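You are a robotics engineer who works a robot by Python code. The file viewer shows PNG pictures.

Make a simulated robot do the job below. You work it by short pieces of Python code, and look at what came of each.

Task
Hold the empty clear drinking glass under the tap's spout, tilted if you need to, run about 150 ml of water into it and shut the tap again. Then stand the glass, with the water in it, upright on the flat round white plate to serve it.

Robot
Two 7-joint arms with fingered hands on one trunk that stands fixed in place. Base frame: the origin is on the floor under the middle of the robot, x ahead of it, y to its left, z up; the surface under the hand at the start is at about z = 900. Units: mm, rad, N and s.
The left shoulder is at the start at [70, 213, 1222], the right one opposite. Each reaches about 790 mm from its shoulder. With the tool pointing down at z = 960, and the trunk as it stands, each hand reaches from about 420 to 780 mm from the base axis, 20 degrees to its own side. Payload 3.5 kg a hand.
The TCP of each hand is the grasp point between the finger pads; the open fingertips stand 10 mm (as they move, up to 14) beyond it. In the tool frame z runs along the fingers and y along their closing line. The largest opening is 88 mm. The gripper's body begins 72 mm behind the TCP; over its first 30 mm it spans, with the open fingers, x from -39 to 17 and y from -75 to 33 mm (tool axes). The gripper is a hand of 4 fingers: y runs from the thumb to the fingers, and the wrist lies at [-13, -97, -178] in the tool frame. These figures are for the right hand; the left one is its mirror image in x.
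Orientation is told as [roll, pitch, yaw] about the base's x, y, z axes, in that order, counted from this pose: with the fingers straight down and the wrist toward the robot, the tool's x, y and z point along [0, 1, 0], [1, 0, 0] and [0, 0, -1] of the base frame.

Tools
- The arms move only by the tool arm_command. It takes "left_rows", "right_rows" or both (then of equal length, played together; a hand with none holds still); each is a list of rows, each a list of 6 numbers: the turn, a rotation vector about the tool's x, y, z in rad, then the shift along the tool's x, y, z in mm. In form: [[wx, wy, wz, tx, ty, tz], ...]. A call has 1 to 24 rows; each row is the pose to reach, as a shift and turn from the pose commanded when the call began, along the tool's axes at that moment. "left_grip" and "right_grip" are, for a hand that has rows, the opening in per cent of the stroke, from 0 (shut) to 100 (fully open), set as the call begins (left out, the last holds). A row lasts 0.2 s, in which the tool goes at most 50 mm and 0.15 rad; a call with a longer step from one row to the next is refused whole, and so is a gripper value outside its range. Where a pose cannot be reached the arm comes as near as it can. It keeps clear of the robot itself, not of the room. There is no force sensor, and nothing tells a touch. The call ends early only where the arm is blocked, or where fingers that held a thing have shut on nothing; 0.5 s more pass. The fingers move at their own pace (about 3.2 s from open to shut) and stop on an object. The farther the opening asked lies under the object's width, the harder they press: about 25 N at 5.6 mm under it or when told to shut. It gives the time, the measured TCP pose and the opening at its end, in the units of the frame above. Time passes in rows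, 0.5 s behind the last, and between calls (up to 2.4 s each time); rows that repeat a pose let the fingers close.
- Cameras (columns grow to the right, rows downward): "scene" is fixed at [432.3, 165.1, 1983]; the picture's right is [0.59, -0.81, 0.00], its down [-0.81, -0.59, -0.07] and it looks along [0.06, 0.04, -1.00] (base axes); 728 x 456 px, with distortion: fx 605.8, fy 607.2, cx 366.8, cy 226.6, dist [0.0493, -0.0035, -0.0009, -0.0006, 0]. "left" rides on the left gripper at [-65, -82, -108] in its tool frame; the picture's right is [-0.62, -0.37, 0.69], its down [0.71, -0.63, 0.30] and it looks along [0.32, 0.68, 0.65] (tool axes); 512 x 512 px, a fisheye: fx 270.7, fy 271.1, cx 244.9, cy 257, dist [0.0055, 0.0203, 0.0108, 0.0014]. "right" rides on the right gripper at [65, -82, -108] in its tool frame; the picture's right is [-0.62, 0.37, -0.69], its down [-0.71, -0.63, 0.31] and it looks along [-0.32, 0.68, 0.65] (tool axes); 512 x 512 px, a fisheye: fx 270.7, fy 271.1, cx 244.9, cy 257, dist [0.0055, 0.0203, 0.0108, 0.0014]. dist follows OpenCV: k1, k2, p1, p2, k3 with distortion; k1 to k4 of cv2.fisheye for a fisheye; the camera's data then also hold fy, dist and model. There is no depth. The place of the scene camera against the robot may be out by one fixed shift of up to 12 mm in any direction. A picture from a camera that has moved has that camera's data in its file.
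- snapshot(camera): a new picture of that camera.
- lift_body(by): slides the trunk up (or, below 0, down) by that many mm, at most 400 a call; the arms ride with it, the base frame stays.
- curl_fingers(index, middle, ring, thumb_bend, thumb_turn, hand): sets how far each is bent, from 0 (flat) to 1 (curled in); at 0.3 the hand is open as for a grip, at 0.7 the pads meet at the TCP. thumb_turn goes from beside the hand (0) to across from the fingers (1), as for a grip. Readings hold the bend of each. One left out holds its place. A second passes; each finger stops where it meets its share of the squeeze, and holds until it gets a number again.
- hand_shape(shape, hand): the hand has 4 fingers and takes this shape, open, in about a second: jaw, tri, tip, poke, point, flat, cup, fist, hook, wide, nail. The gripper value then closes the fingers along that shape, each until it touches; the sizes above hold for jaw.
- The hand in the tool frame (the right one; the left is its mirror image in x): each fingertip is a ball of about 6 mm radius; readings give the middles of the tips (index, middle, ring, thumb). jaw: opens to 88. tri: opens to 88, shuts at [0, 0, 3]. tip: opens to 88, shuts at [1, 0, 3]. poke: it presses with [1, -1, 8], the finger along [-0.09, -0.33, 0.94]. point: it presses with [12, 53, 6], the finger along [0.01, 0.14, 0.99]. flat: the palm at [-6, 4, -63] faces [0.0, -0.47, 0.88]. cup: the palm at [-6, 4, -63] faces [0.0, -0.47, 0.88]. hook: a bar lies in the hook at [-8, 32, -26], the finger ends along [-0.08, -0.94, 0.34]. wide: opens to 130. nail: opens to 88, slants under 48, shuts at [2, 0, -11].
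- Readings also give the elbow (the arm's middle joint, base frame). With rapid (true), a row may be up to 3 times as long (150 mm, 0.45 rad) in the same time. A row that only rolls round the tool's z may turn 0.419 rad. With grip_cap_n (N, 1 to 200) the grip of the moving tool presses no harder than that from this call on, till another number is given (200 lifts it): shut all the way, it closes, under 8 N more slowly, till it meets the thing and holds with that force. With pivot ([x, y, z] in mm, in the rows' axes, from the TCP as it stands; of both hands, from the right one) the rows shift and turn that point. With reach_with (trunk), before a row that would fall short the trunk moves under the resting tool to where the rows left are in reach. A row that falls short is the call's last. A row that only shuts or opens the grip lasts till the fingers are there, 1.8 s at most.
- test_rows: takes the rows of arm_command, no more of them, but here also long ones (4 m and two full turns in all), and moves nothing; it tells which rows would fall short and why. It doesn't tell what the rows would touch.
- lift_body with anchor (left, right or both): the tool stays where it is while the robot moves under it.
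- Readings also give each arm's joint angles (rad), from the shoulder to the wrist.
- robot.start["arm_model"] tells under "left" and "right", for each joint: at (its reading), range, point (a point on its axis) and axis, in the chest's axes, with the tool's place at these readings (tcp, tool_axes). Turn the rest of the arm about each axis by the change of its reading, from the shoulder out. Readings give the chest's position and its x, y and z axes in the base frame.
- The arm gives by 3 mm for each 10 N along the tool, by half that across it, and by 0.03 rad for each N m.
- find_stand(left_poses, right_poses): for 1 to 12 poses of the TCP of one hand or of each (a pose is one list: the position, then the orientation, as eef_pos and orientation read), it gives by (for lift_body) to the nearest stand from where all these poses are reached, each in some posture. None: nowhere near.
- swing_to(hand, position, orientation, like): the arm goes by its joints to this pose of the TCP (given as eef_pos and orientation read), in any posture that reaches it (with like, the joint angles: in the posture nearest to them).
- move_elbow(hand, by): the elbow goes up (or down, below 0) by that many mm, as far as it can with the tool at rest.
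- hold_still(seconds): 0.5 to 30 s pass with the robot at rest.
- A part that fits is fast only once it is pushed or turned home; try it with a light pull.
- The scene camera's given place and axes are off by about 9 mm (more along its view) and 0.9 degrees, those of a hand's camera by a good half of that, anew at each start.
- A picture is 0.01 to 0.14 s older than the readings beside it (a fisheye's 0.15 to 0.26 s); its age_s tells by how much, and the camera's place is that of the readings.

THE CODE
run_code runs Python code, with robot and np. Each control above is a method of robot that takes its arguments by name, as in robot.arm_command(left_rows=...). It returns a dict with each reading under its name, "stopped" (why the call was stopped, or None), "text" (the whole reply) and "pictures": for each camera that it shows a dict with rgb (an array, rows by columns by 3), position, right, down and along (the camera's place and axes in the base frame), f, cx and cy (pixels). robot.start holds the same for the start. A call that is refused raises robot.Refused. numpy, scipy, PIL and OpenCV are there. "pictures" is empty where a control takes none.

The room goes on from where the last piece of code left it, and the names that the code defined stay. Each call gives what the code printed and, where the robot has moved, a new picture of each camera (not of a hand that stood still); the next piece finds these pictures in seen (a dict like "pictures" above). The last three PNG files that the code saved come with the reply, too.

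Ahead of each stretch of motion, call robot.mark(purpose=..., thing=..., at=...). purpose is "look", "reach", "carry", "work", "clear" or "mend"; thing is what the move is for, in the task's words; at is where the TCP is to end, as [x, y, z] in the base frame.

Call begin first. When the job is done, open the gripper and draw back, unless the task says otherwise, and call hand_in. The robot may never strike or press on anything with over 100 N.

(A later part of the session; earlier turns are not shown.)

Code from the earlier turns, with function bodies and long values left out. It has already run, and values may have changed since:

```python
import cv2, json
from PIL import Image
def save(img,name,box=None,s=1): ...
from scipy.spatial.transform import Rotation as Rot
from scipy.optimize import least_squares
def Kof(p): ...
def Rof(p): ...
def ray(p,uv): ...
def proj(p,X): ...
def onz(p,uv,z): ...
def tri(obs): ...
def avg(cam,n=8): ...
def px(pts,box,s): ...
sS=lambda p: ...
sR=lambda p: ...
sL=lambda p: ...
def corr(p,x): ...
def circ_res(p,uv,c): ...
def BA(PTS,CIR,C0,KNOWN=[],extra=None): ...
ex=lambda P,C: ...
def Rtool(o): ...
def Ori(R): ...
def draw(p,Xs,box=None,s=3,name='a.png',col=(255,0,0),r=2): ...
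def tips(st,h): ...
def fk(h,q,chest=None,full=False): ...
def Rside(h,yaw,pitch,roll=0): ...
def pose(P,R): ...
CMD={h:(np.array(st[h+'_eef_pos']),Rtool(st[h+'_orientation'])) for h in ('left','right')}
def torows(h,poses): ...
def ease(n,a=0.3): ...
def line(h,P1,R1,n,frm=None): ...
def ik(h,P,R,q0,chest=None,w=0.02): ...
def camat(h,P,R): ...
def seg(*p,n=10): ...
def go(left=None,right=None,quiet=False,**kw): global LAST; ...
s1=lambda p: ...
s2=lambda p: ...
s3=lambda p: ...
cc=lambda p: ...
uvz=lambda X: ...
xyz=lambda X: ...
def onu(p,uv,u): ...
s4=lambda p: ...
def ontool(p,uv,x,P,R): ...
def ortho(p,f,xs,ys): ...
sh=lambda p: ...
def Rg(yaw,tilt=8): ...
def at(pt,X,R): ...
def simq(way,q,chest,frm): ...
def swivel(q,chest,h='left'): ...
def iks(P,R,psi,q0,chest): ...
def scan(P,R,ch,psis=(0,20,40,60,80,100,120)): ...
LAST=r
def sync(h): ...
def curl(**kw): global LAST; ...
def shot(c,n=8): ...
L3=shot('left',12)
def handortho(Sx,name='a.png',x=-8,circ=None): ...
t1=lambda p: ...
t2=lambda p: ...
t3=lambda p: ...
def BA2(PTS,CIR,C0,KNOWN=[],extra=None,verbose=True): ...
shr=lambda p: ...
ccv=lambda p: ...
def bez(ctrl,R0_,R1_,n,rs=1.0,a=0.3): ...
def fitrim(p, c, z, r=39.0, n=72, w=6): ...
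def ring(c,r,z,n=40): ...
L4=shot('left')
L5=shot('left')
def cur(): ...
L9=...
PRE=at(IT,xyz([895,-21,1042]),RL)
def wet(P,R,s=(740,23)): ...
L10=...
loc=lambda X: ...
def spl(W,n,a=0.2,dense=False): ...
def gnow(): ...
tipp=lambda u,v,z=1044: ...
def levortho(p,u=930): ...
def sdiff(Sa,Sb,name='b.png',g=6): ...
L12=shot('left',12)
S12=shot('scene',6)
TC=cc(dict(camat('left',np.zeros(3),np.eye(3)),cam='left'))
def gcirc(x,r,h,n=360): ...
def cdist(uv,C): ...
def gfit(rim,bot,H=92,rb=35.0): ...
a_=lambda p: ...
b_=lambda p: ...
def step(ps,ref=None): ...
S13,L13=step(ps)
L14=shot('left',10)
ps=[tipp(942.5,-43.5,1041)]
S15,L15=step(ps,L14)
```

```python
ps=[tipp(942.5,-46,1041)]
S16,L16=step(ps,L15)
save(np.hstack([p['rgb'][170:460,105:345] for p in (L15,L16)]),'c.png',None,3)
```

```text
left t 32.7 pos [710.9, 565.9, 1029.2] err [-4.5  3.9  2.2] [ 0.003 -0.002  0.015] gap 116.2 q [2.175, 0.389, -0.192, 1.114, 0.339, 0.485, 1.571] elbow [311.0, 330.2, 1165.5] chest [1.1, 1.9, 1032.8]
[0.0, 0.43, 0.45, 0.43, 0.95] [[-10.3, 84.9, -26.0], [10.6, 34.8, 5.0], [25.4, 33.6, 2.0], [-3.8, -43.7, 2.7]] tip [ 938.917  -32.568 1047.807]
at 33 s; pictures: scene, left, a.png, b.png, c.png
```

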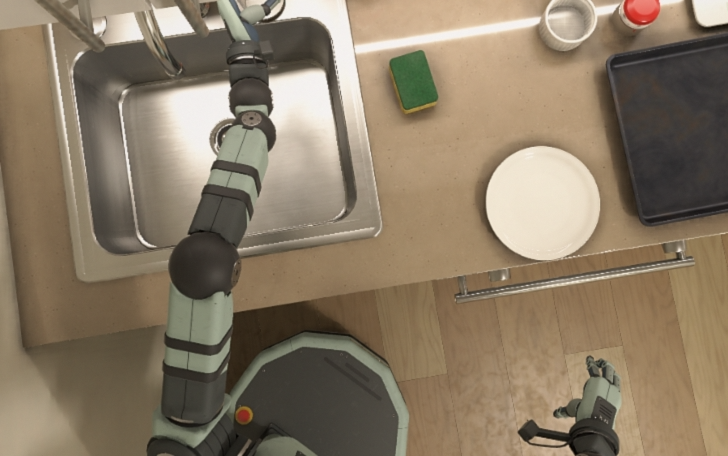

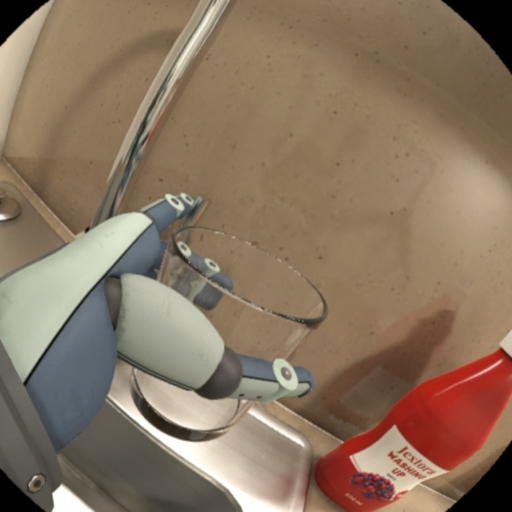

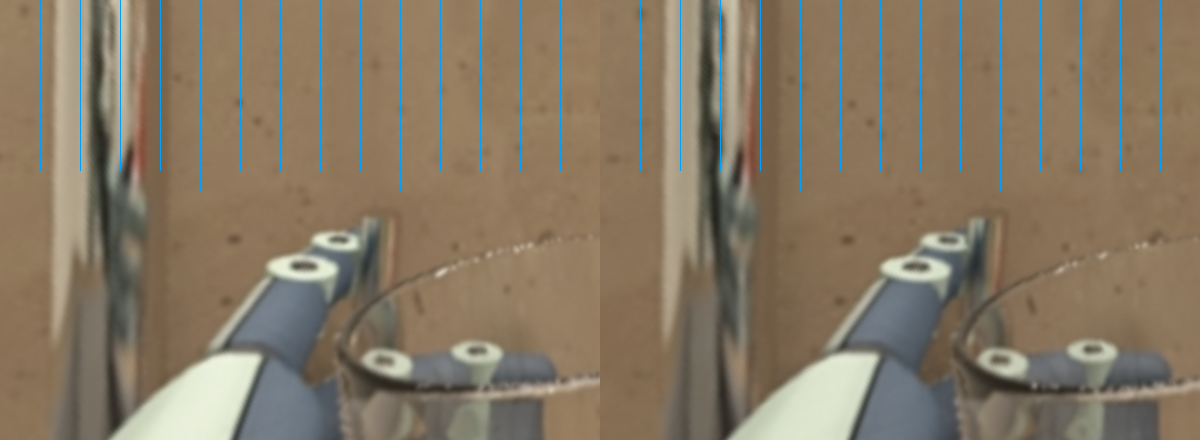

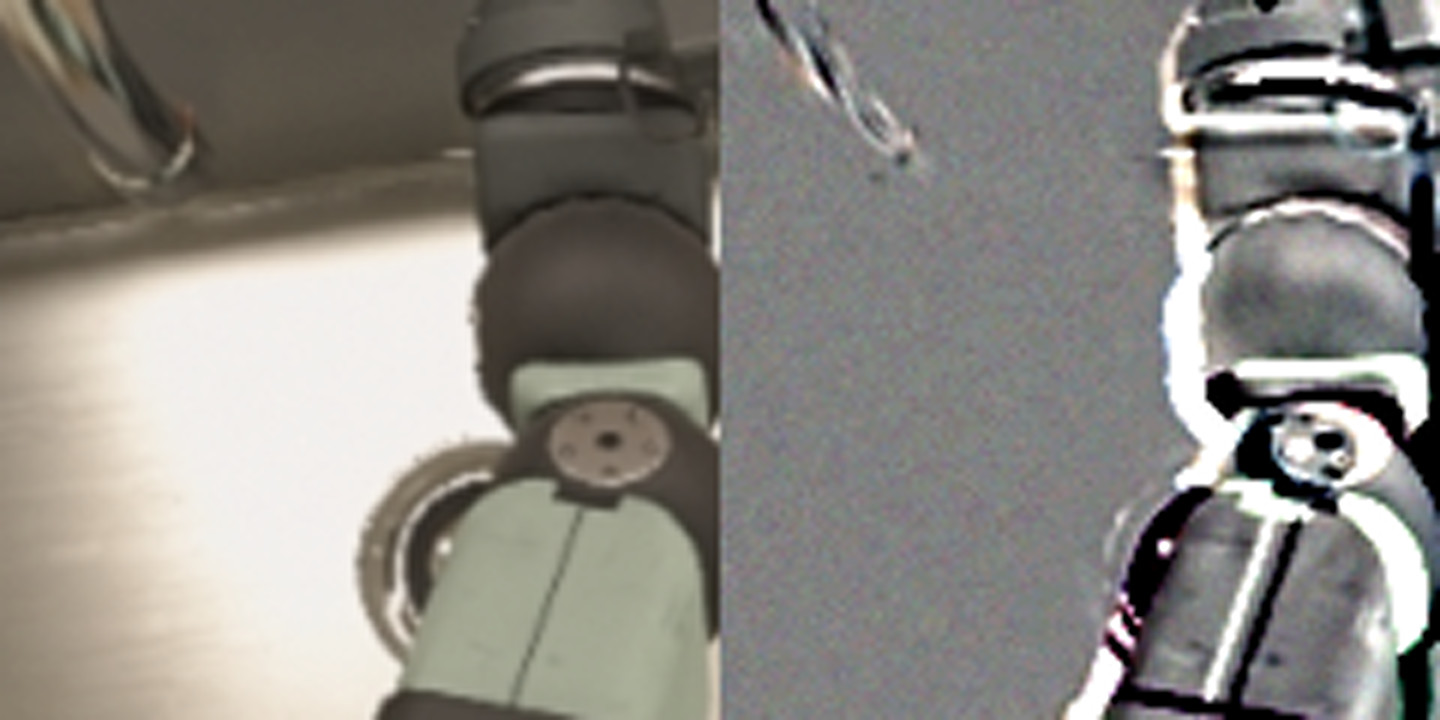

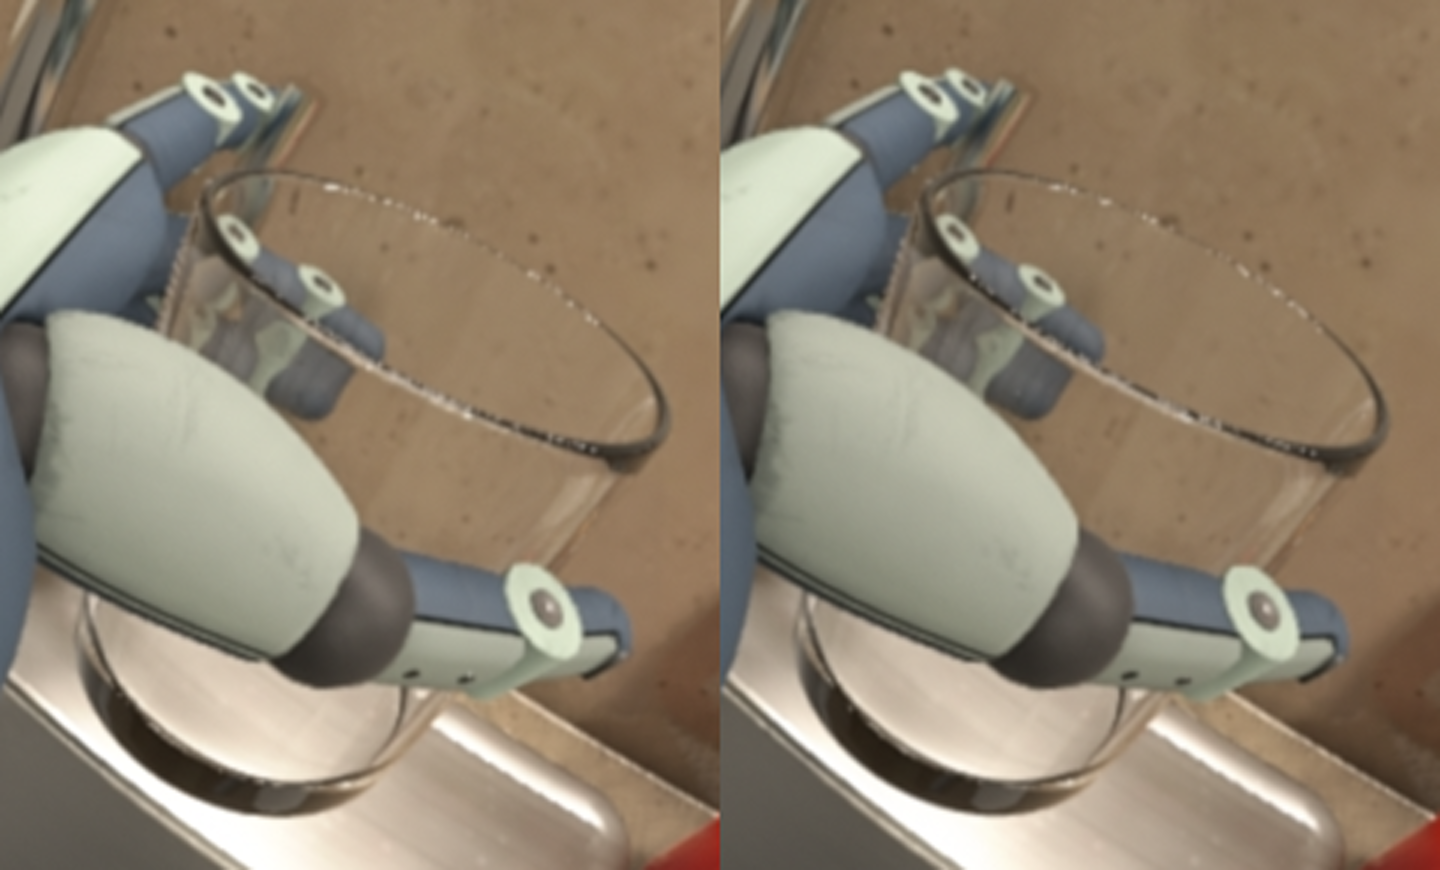

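```python
L17=shot('left',12)
def hp(p):
    g=np.log(p['rgb'].astype(np.float32).mean(2)+10); g=cv2.GaussianBlur(g,(0,0),0.7)-cv2.GaussianBlur(g,(0,0),5); return np.clip(128+g*450,0,255).astype(np.uint8)
mask=np.zeros((512,512),np.uint8)
cv2.fillPoly(mask,[np.array([[245,10],[400,10],[490,120],[490,300],[345,300],[330,260],[225,200],[165,170]]),np.array([[40,150],[70,50],[160,10],[85,200]])],1)
cv2.fillPoly(mask,[np.array([[2,170],[60,235],[30,255],[2,255]]),np.array([[265,420],[305,425],[315,500],[250,500],[230,460]])],2)
REF=cc(L10)
def register(p,ref=L10,refc=None,verbose=True):
    refc=refc or cc(ref); a,b=hp(ref),hp(p)
    m=np.zeros((512,512),np.uint8)
    cv2.fillPoly(m,[np.array([[300,10],[400,10],[490,120],[490,270],[345,290],[330,250],[265,190],[215,175]]),np.array([[50,150],[80,50],[220,10],[130,200]])],1)
    cv2.fillPoly(m,[np.array([[2,180],[40,185],[75,230],[30,250],[2,235]]),np.array([[285,425],[330,415],[335,500],[280,500],[240,440]])],2)
    f=np.r_[cv2.goodFeaturesToTrack(a,90,0.004,8,mask=(m==1).astype(np.uint8)),cv2.goodFeaturesToTrack(a,8,0.05,8,mask=(m==2).astype(np.uint8))].reshape(-1,2)
    k=m[f[:,1].astype(int),f[:,0].astype(int)]
    X=np.where((k==1)[:,None],onu(refc,f,1011),onz(refc,f,905))
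    # warp reference onto the wall plane for both, then track there
    vs=np.arange(300,-330,-0.8); zs=np.arange(1300,905,-0.8); c=cc(p)
    for it in range(2):
        wa=ortho(dict(refc,rgb=a),lambda v,z:xyz(np.c_[0*v+1011,v,z]),vs,zs); wb=ortho(dict(c,rgb=b),lambda v,z:xyz(np.c_[0*v+1011,v,z]),vs,zs)
        Xw=X[k==1]; w=uvz(Xw); g=np.c_[(300-w[:,1])/.8,(1300-w[:,2])/.8].astype(np.float32)
        g2,ok,er=cv2.calcOpticalFlowPyrLK(wa,wb,g,None,winSize=(21,21),maxLevel=2 if it==0 else 0)
        uv=proj(c,xyz(np.c_[0*g2[:,0]+1011,300-g2[:,0]*.8,1300-g2[:,1]*.8])); ok=ok.ravel()>0
        ok&=(uv.min(1)>5)&(uv.max(1)<505); ok[ok]&=mask[uv[ok,1].astype(int),uv[ok,0].astype(int)]==1
        s=least_squares(lambda x:np.r_[(proj(corr(cc(p),x),Xw[ok])-uv[ok]).ravel(),x[:3]*0.05,x[3:]*10],np.zeros(6),loss='cauchy',f_scale=2 if it==0 else 0.25,x_scale=[1,1,1,.003,.003,.003])
        c=corr(cc(p),s.x)
    if verbose: print(ok.sum(),np.median(np.abs(s.fun)).round(2),s.x)
    return c
def lv(c,u=930):
    vs=np.arange(40,-65,-0.125); zs=np.arange(1068,1043,-0.125)
    im=ortho(c,lambda v,z:xyz(np.c_[0*v+u,v,z]),vs,zs)
    for v in (33,9.5,-42,-50.5): cv2.line(im,(int((40-v)*8),0),(int((40-v)*8),60),(0,160,255),1)
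    cv2.line(im,(780,int(10.5*8)),(840,int(10.5*8)),(0,160,255),1)
    return im
cs=[REF]+[register(p) for p in (L12,L14,L15,L17)]
Image.fromarray(cv2.resize(np.vstack([lv(c) for c in cs]),None,fx=1.4,fy=1.4)).save('a.png')
```

```text
72 0.07 [ 2.55   1.017  2.192  0.001  0.001 -0.001]
71 0.07 [ 3.179  2.12   2.368 -0.001  0.002  0.001]
69 0.06 [ 2.072 -0.545  2.485 -0.001  0.002  0.002]
70 0.08 [ 1.686 -0.336  1.824  0.005 -0.002  0.002]
at 33 s; pictures: a.png
```

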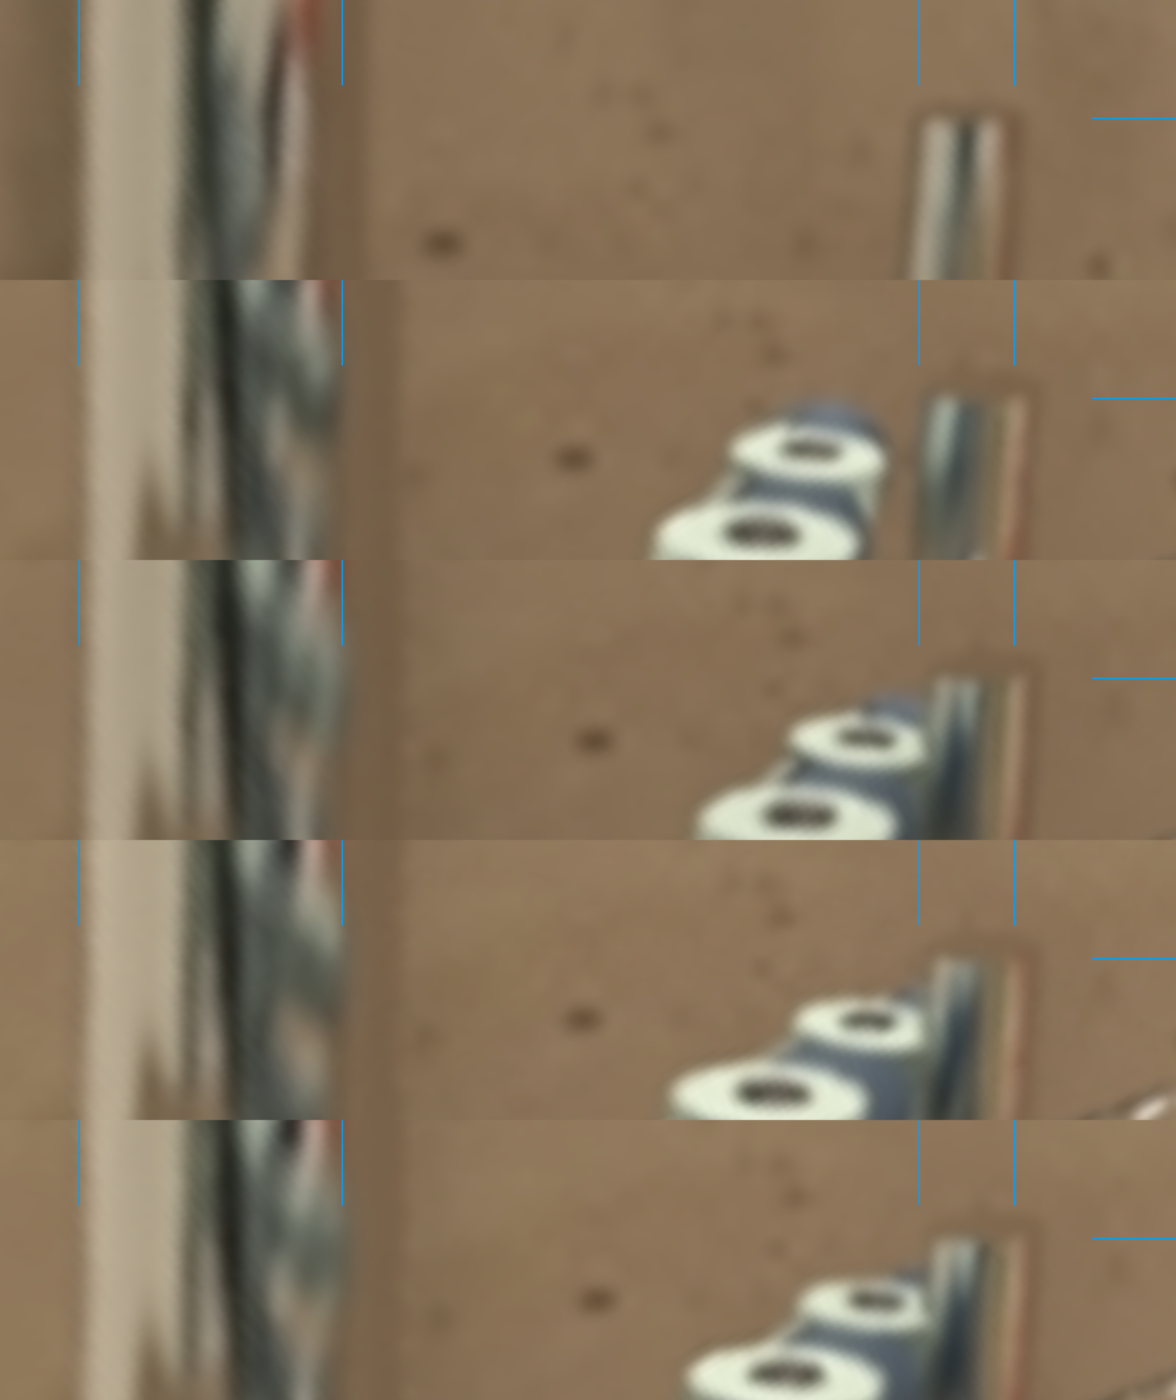

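```python
def toolpose(c):
    R=Rof(c)@Rof(TC).T; return c['position']-R@TC['position'],R
cmds=[PRE,tipp(937.5,-36.5),tipp(942.5,-40.5,1041),tipp(942.5,-43.5,1041),tipp(942.5,-46,1041)]
for c,cm in zip(cs,cmds):
    P,R=toolpose(c); W=np.array([13,-97,-178.]); s=c['st']
    print('tcp dev',uvz(P-cm[0]).round(1),'rot',uvz(Rot.from_matrix(R@cm[1].T).as_rotvec()).round(4),'wrist dev',uvz(P+R@W-cm[0]-cm[1]@W).round(1),'fk-read',uvz(fk('left',s['left_joint angles'],s['chest position'])[0]-s['left_eef_pos']).round(1),s['right_eef_pos'],s['chest axes'][0])
print(LAST['text'])
save(np.hstack([L4['rgb'][85:135,25:85],L5['rgb'][68:118,0:60],L3['rgb'][135:185,105:165]]),'a.png',None,8)
save(L9['rgb'][285:340,240:300],'b.png',None,16)
```

```text
tcp dev [ 1.1 -2.2 -4.8] rot [ 0.002  0.006 -0.007] wrist dev [ 1.5 -0.9 -3.5] fk-read [-3.4  2.2  2.4] [479.9, -227.2, 985.8] [1.0, 0.0, -0.0035]
tcp dev [ 1.7 -3.9 -3. ] rot [ 0.003  0.004 -0.005] wrist dev [ 2.  -2.9 -2. ] fk-read [-4.2  1.1  1.3] [480.0, -227.0, 985.6] [1.0, -0.0001, -0.0037]
tcp dev [ 1.4 -1.4 -1.5] rot [0.005 0.001 0.002] wrist dev [ 1.3 -1.8 -1.1] fk-read [-3.3  1.1  1.8] [478.2, -224.3, 985.7] [1.0, 0.0006, -0.0022]
tcp dev [ 1.9  5.8 -0.9] rot [ 0.005 -0.001  0.011] wrist dev [ 1.4  3.7 -1. ] fk-read [-4.1  0.8  1.6] [477.9, -223.9, 985.9] [1.0, 0.0008, -0.0014]
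tcp dev [ 2.6  5.9 -1. ] rot [ 0.005 -0.003  0.018] wrist dev [ 1.8  2.4 -1.4] fk-read [-3.8  0.5 -0.1] [477.9, -224.2, 985.9] [1.0, 0.0001, -0.0012]
clock: 32.7
left_eef_pos: [710.9, 565.9, 1029.2]
left_orientation: [-1.446, -0.061, 1.643]
left_finger_gap: 116.2
left_shape: fingers
left_bend: [0.0, 0.43, 0.45, 0.43, 0.95]
left_fingertips: [[-10.3, 84.9, -26.0], [10.6, 34.8, 5.0], [25.4, 33.6, 2.0], [-3.8, -43.7, 2.7]]
left_joint angles: [2.175, 0.389, -0.192, 1.114, 0.339, 0.485, 1.571]
left_elbow: [311.0, 330.2, 1165.5]
right_eef_pos: [477.9, -224.2, 985.9]
right_orientation: [-0.002, 0.003, -0.001]
right_finger_gap: 87.6
right_shape: jaw
right_bend: [0.3, 0.3, 0.3, 0.3, 0.97]
right_fingertips: [[4.9, 49.5, 2.5], [-8.2, 49.6, 2.5], [-23.6, 50.1, -0.3], [-0.4, -49.6, 1.4]]
right_joint angles: [2.569, 0.841, 1.047, 2.059, 1.237, -0.087, -0.4]
right_elbow: [201.0, -417.1, 1206.6]
left joints allow a turn about the tool's z of: [1.745, -1.571]
trunk travel left (down, up): [-595.0, 245.0]
chest position: [1.1, 1.9, 1032.8]
chest axes: [[1.0, 0.0001, -0.0012], [-0.0001, 1.0, -0.0015], [0.0012, 0.0015, 1.0]]
at 33 s; pictures: a.png, b.png
```

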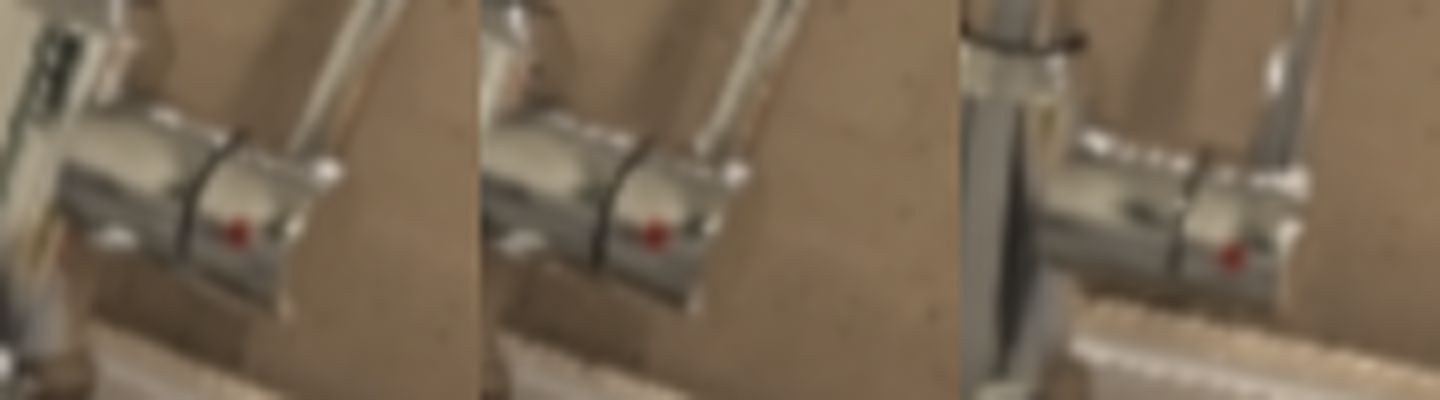

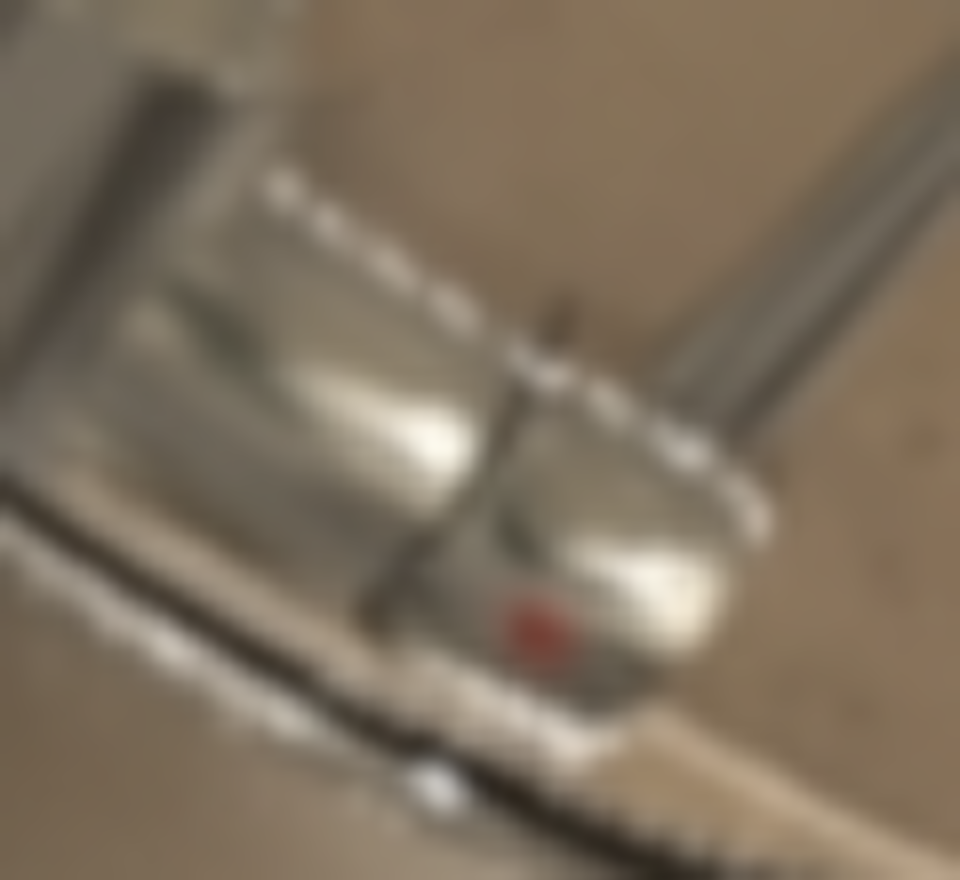

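```python
ps=[tipp(938.5,-46.7,1041),tipp(934.5,-47.5,1041)]
robot.mark(purpose='work',thing="tap's lever",at=[float(v) for v in ps[-1][0]])
S18,L18=step(ps,L17)
c18=register(L18); P,R=toolpose(c18); print('dev',uvz(P-CMD['left'][0]),uvz(Rot.from_matrix(R@CMD['left'][1].T).as_rotvec()))
Image.fromarray(cv2.resize(np.vstack([lv(c) for c in (cs[-1],c18)]),None,fx=1.4,fy=1.4)).save('a.png')
save(np.hstack([p['rgb'][170:460,105:345] for p in (L17,L18)]),'c.png',None,3)
```

```text
left t 33.5 pos [707.5, 560.1, 1025.3] err [-3.4  4.9 -1.7] [-0.004  0.003  0.007] gap 116.4 q [2.204, 0.386, -0.195, 1.166, 0.339, 0.508, 1.573] elbow [305.0, 332.3, 1169.1] chest [2.5, 3.4, 1031.8]
[0.0, 0.43, 0.45, 0.39, 0.94] [[-11.1, 83.7, -25.0], [10.6, 34.8, 5.0], [25.4, 33.6, 2.0], [-5.1, -44.7, 2.0]] tip [ 933.136  -36.117 1044.122]
71 0.08 [ 2.456  0.851  3.632  0.005 -0.002  0.001]
dev [ 5.763  3.521 -3.541] [0.002 0.003 0.01 ]
at 33 s; pictures: scene, left, b.png, a.png, c.png
```

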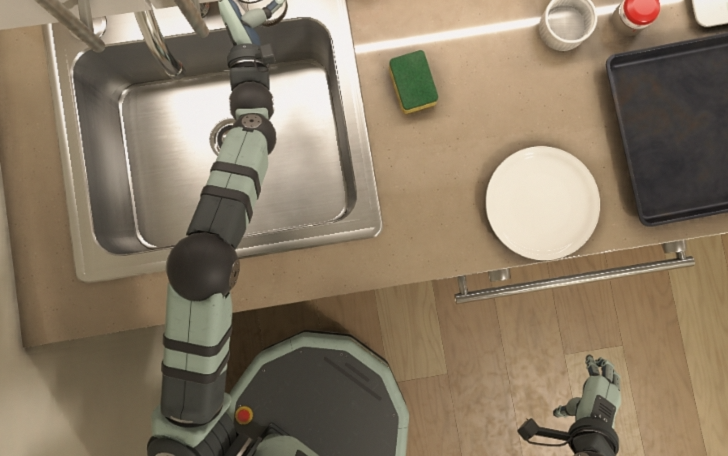

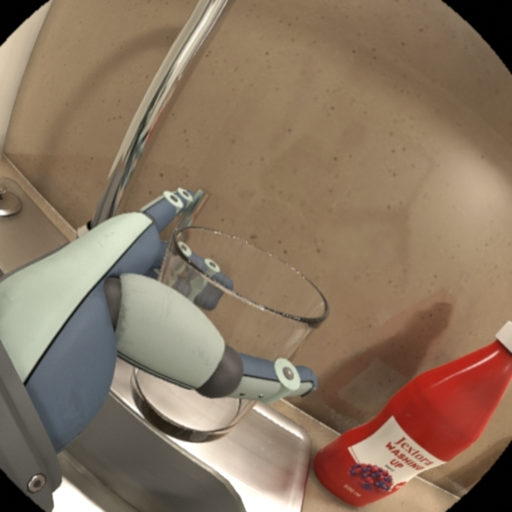

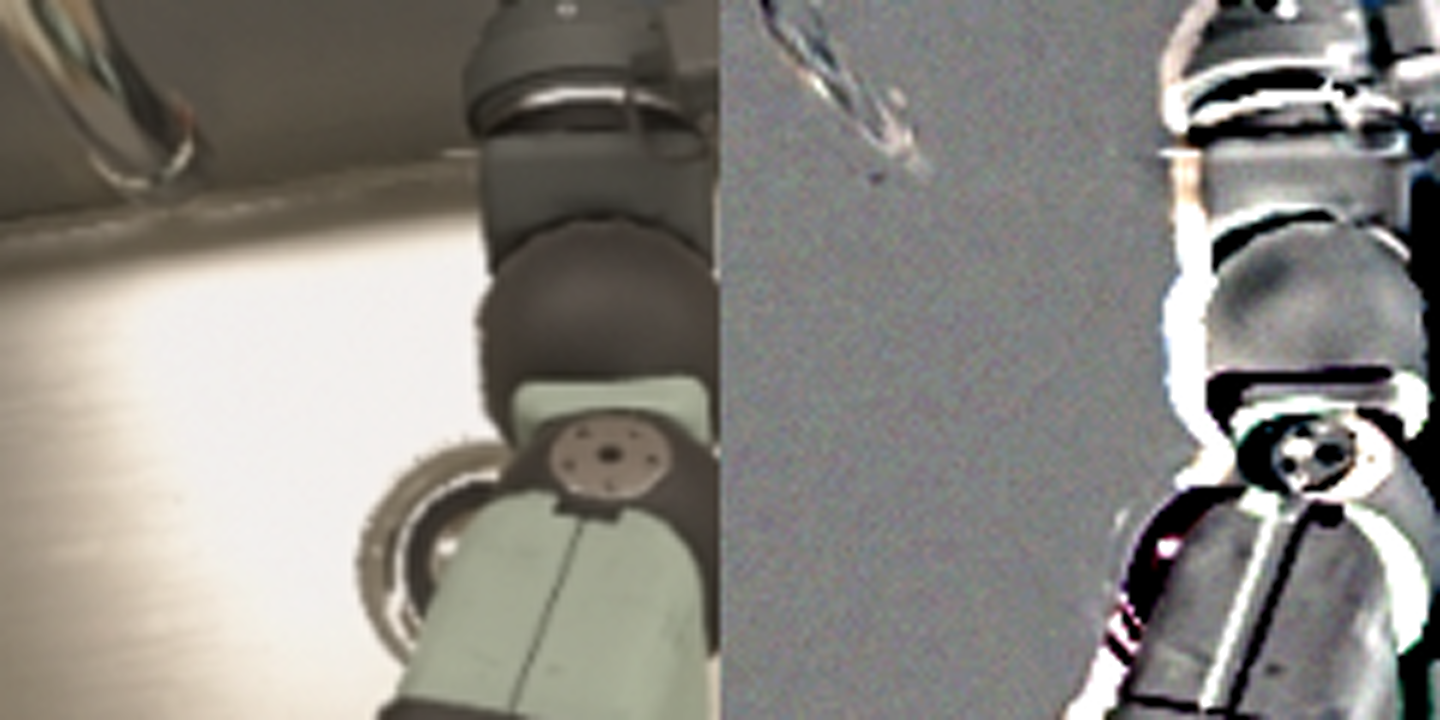

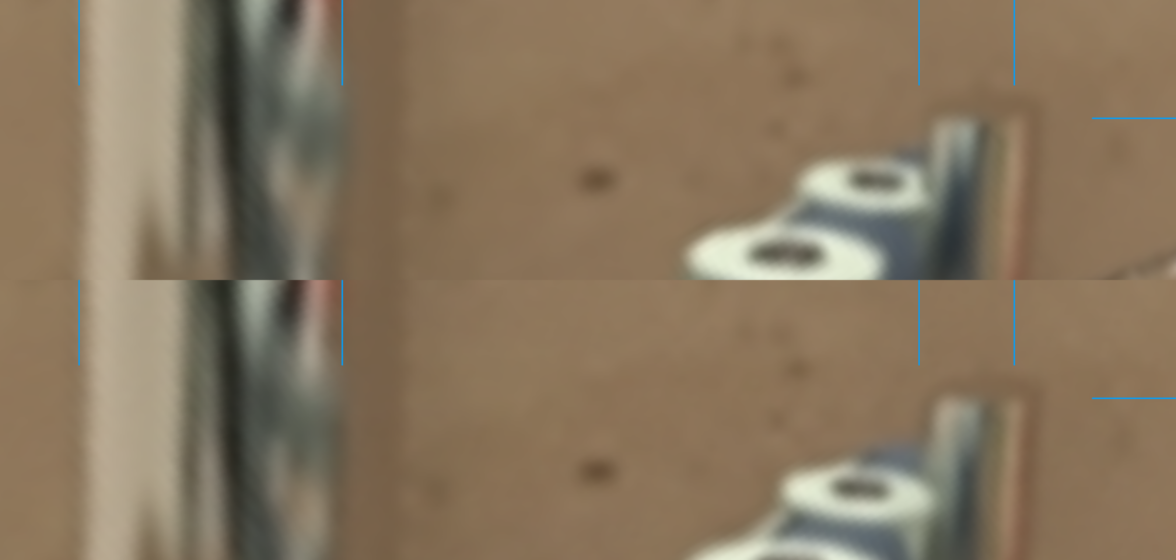

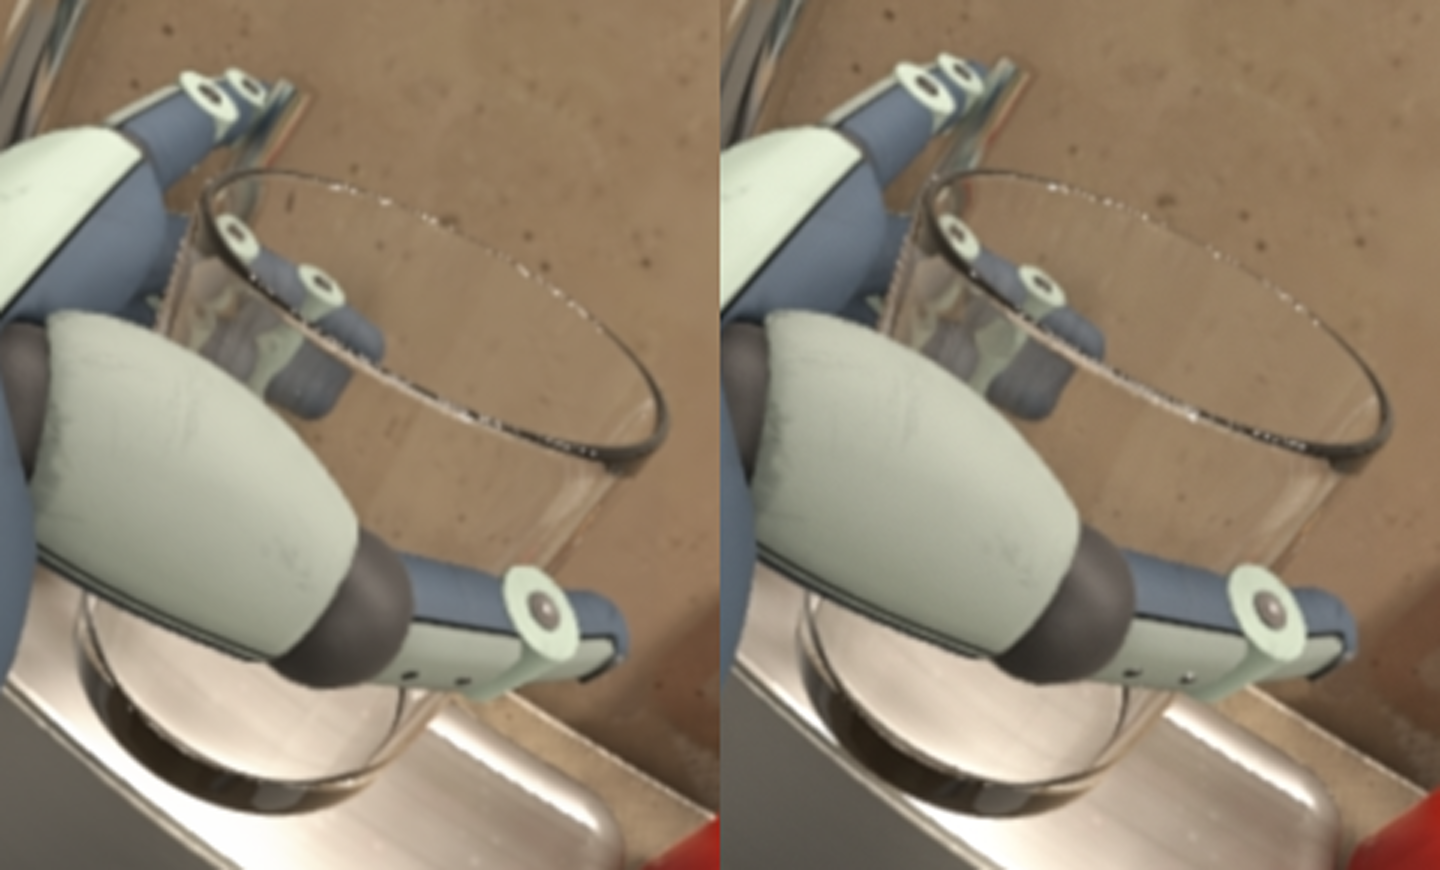

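```python
def step2(ps,cprev):
    Sx,Lx=step(ps); c=register(Lx); P,R=toolpose(c); print('dev',uvz(P-CMD['left'][0]),uvz(Rot.from_matrix(R@CMD['left'][1].T).as_rotvec()))
    Image.fromarray(cv2.resize(np.vstack([lv(k) for k in (cprev,c)]),None,fx=1.4,fy=1.4)).save('a.png')
    save(np.hstack([p['rgb'][170:460,105:345] for p in (cprev,c)]),'c.png',None,3); return Sx,c
ps=[tipp(937,-50,1041),tipp(940,-52.5,1041)]
robot.mark(purpose='work',thing="tap's lever",at=[float(v) for v in ps[-1][0]])
S19,c19=step2(ps,c18)
```

```text
left t 34.3 pos [712.6, 560.3, 1026.1] err [-5.7  4.7 -0.9] [-0.004 -0.003  0.024] gap 118.0 q [2.171, 0.382, -0.173, 1.112, 0.368, 0.485, 1.581] elbow [311.1, 327.1, 1159.1] chest [0.9, 1.1, 1031.8]
[0.0, 0.43, 0.45, 0.39, 0.94] [[-10.8, 85.7, -26.8], [10.8, 34.2, 5.0], [25.4, 33.6, 2.0], [-5.1, -44.7, 2.0]] tip [ 935.417  -36.204 1044.732]
71 0.08 [ 0.353  0.43   1.829 -0.001  0.003  0.005]
dev [ 1.588  5.764 -2.121] [-0.     0.002  0.018]
at 34 s; pictures: scene, left, b.png, a.png, c.png
```

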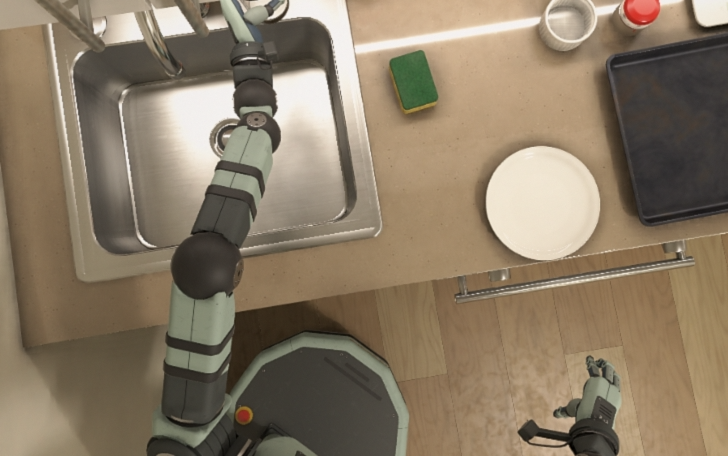

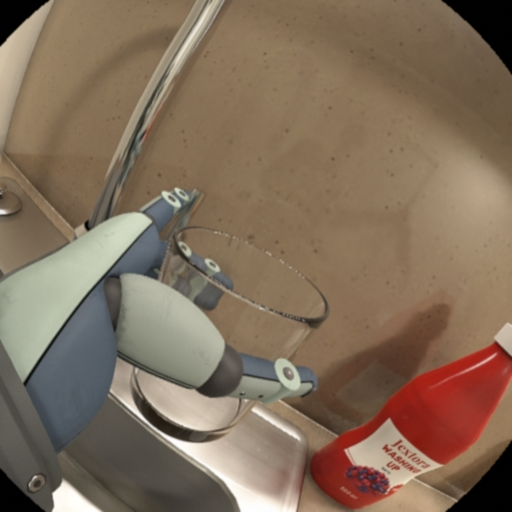

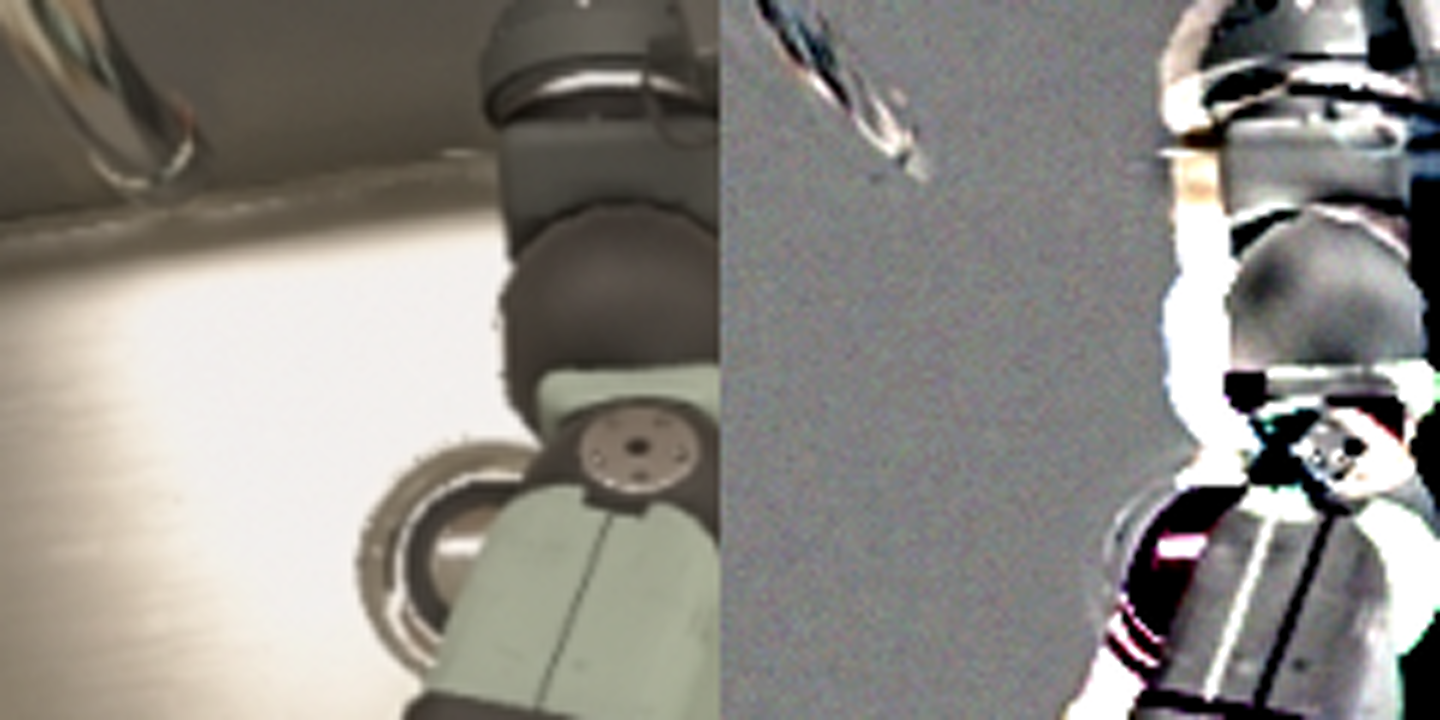

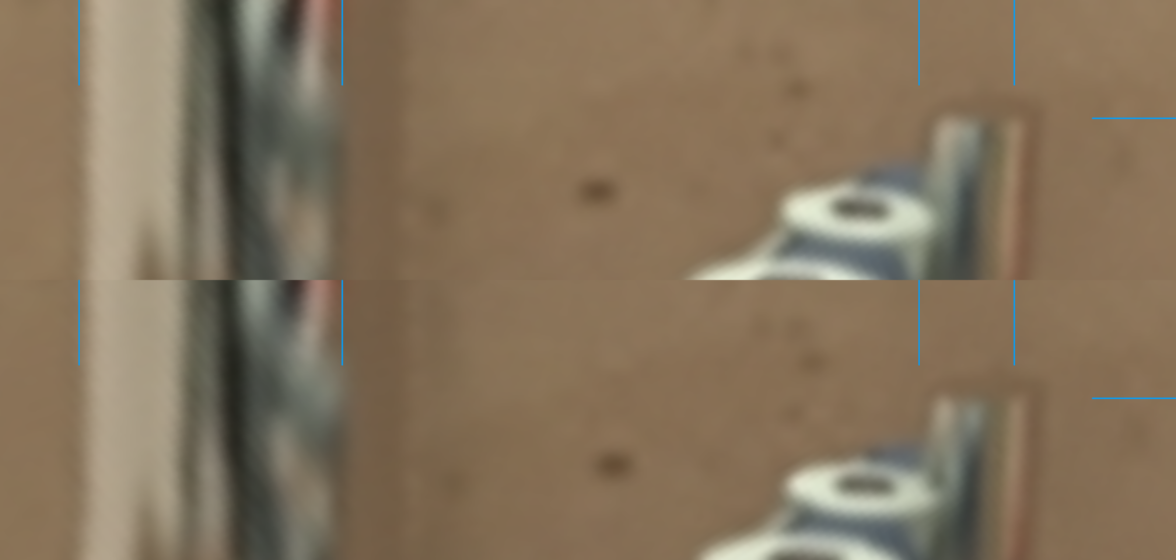

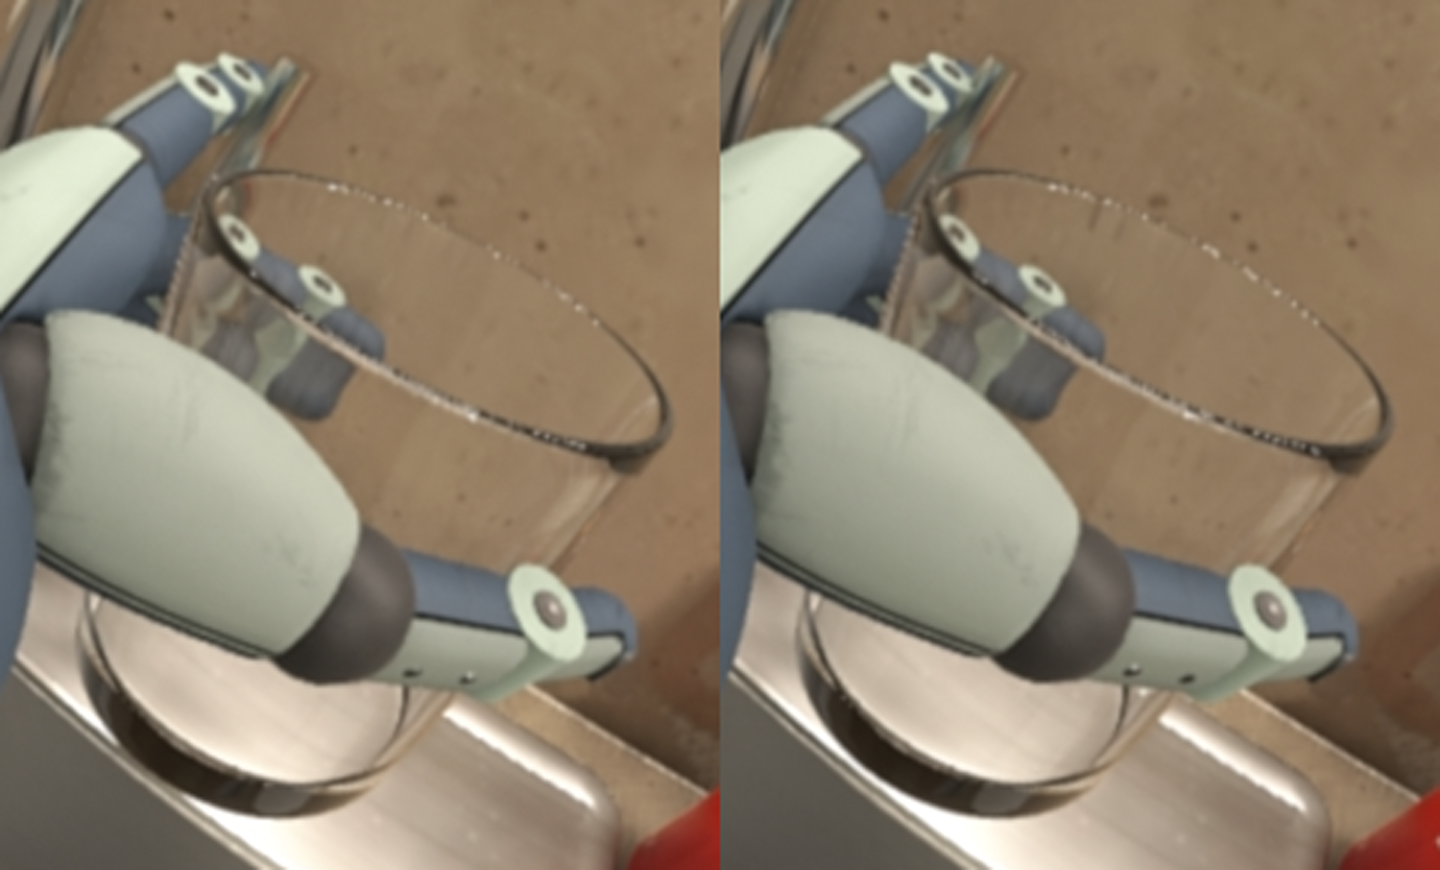

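```python
ps=[tipp(941,-55,1041),tipp(942,-57.5,1041)]
S20,c20=step2(ps,c19)
```

```text
left t 35.0 pos [716.2, 559.4, 1027.2] err [-7.1  5.9  0.2] [-0.003 -0.003  0.029] gap 113.1 q [2.155, 0.377, -0.161, 1.087, 0.384, 0.471, 1.585] elbow [312.0, 324.9, 1156.4] chest [0.4, 1.2, 1031.8]
[0.0, 0.41, 0.43, 0.55, 0.93] [[-11.2, 87.1, -30.5], [11.6, 36.4, 4.9], [26.1, 34.2, 1.8], [-7.0, -37.0, 1.5]] tip [ 935.009  -35.854 1046.846]
72 0.09 [0.978 1.728 1.894 0.002 0.002 0.003]
dev [ 0.868  8.915 -2.576] [-0.003 -0.001  0.029]
at 35 s; pictures: scene, left, b.png, a.png, c.png
```

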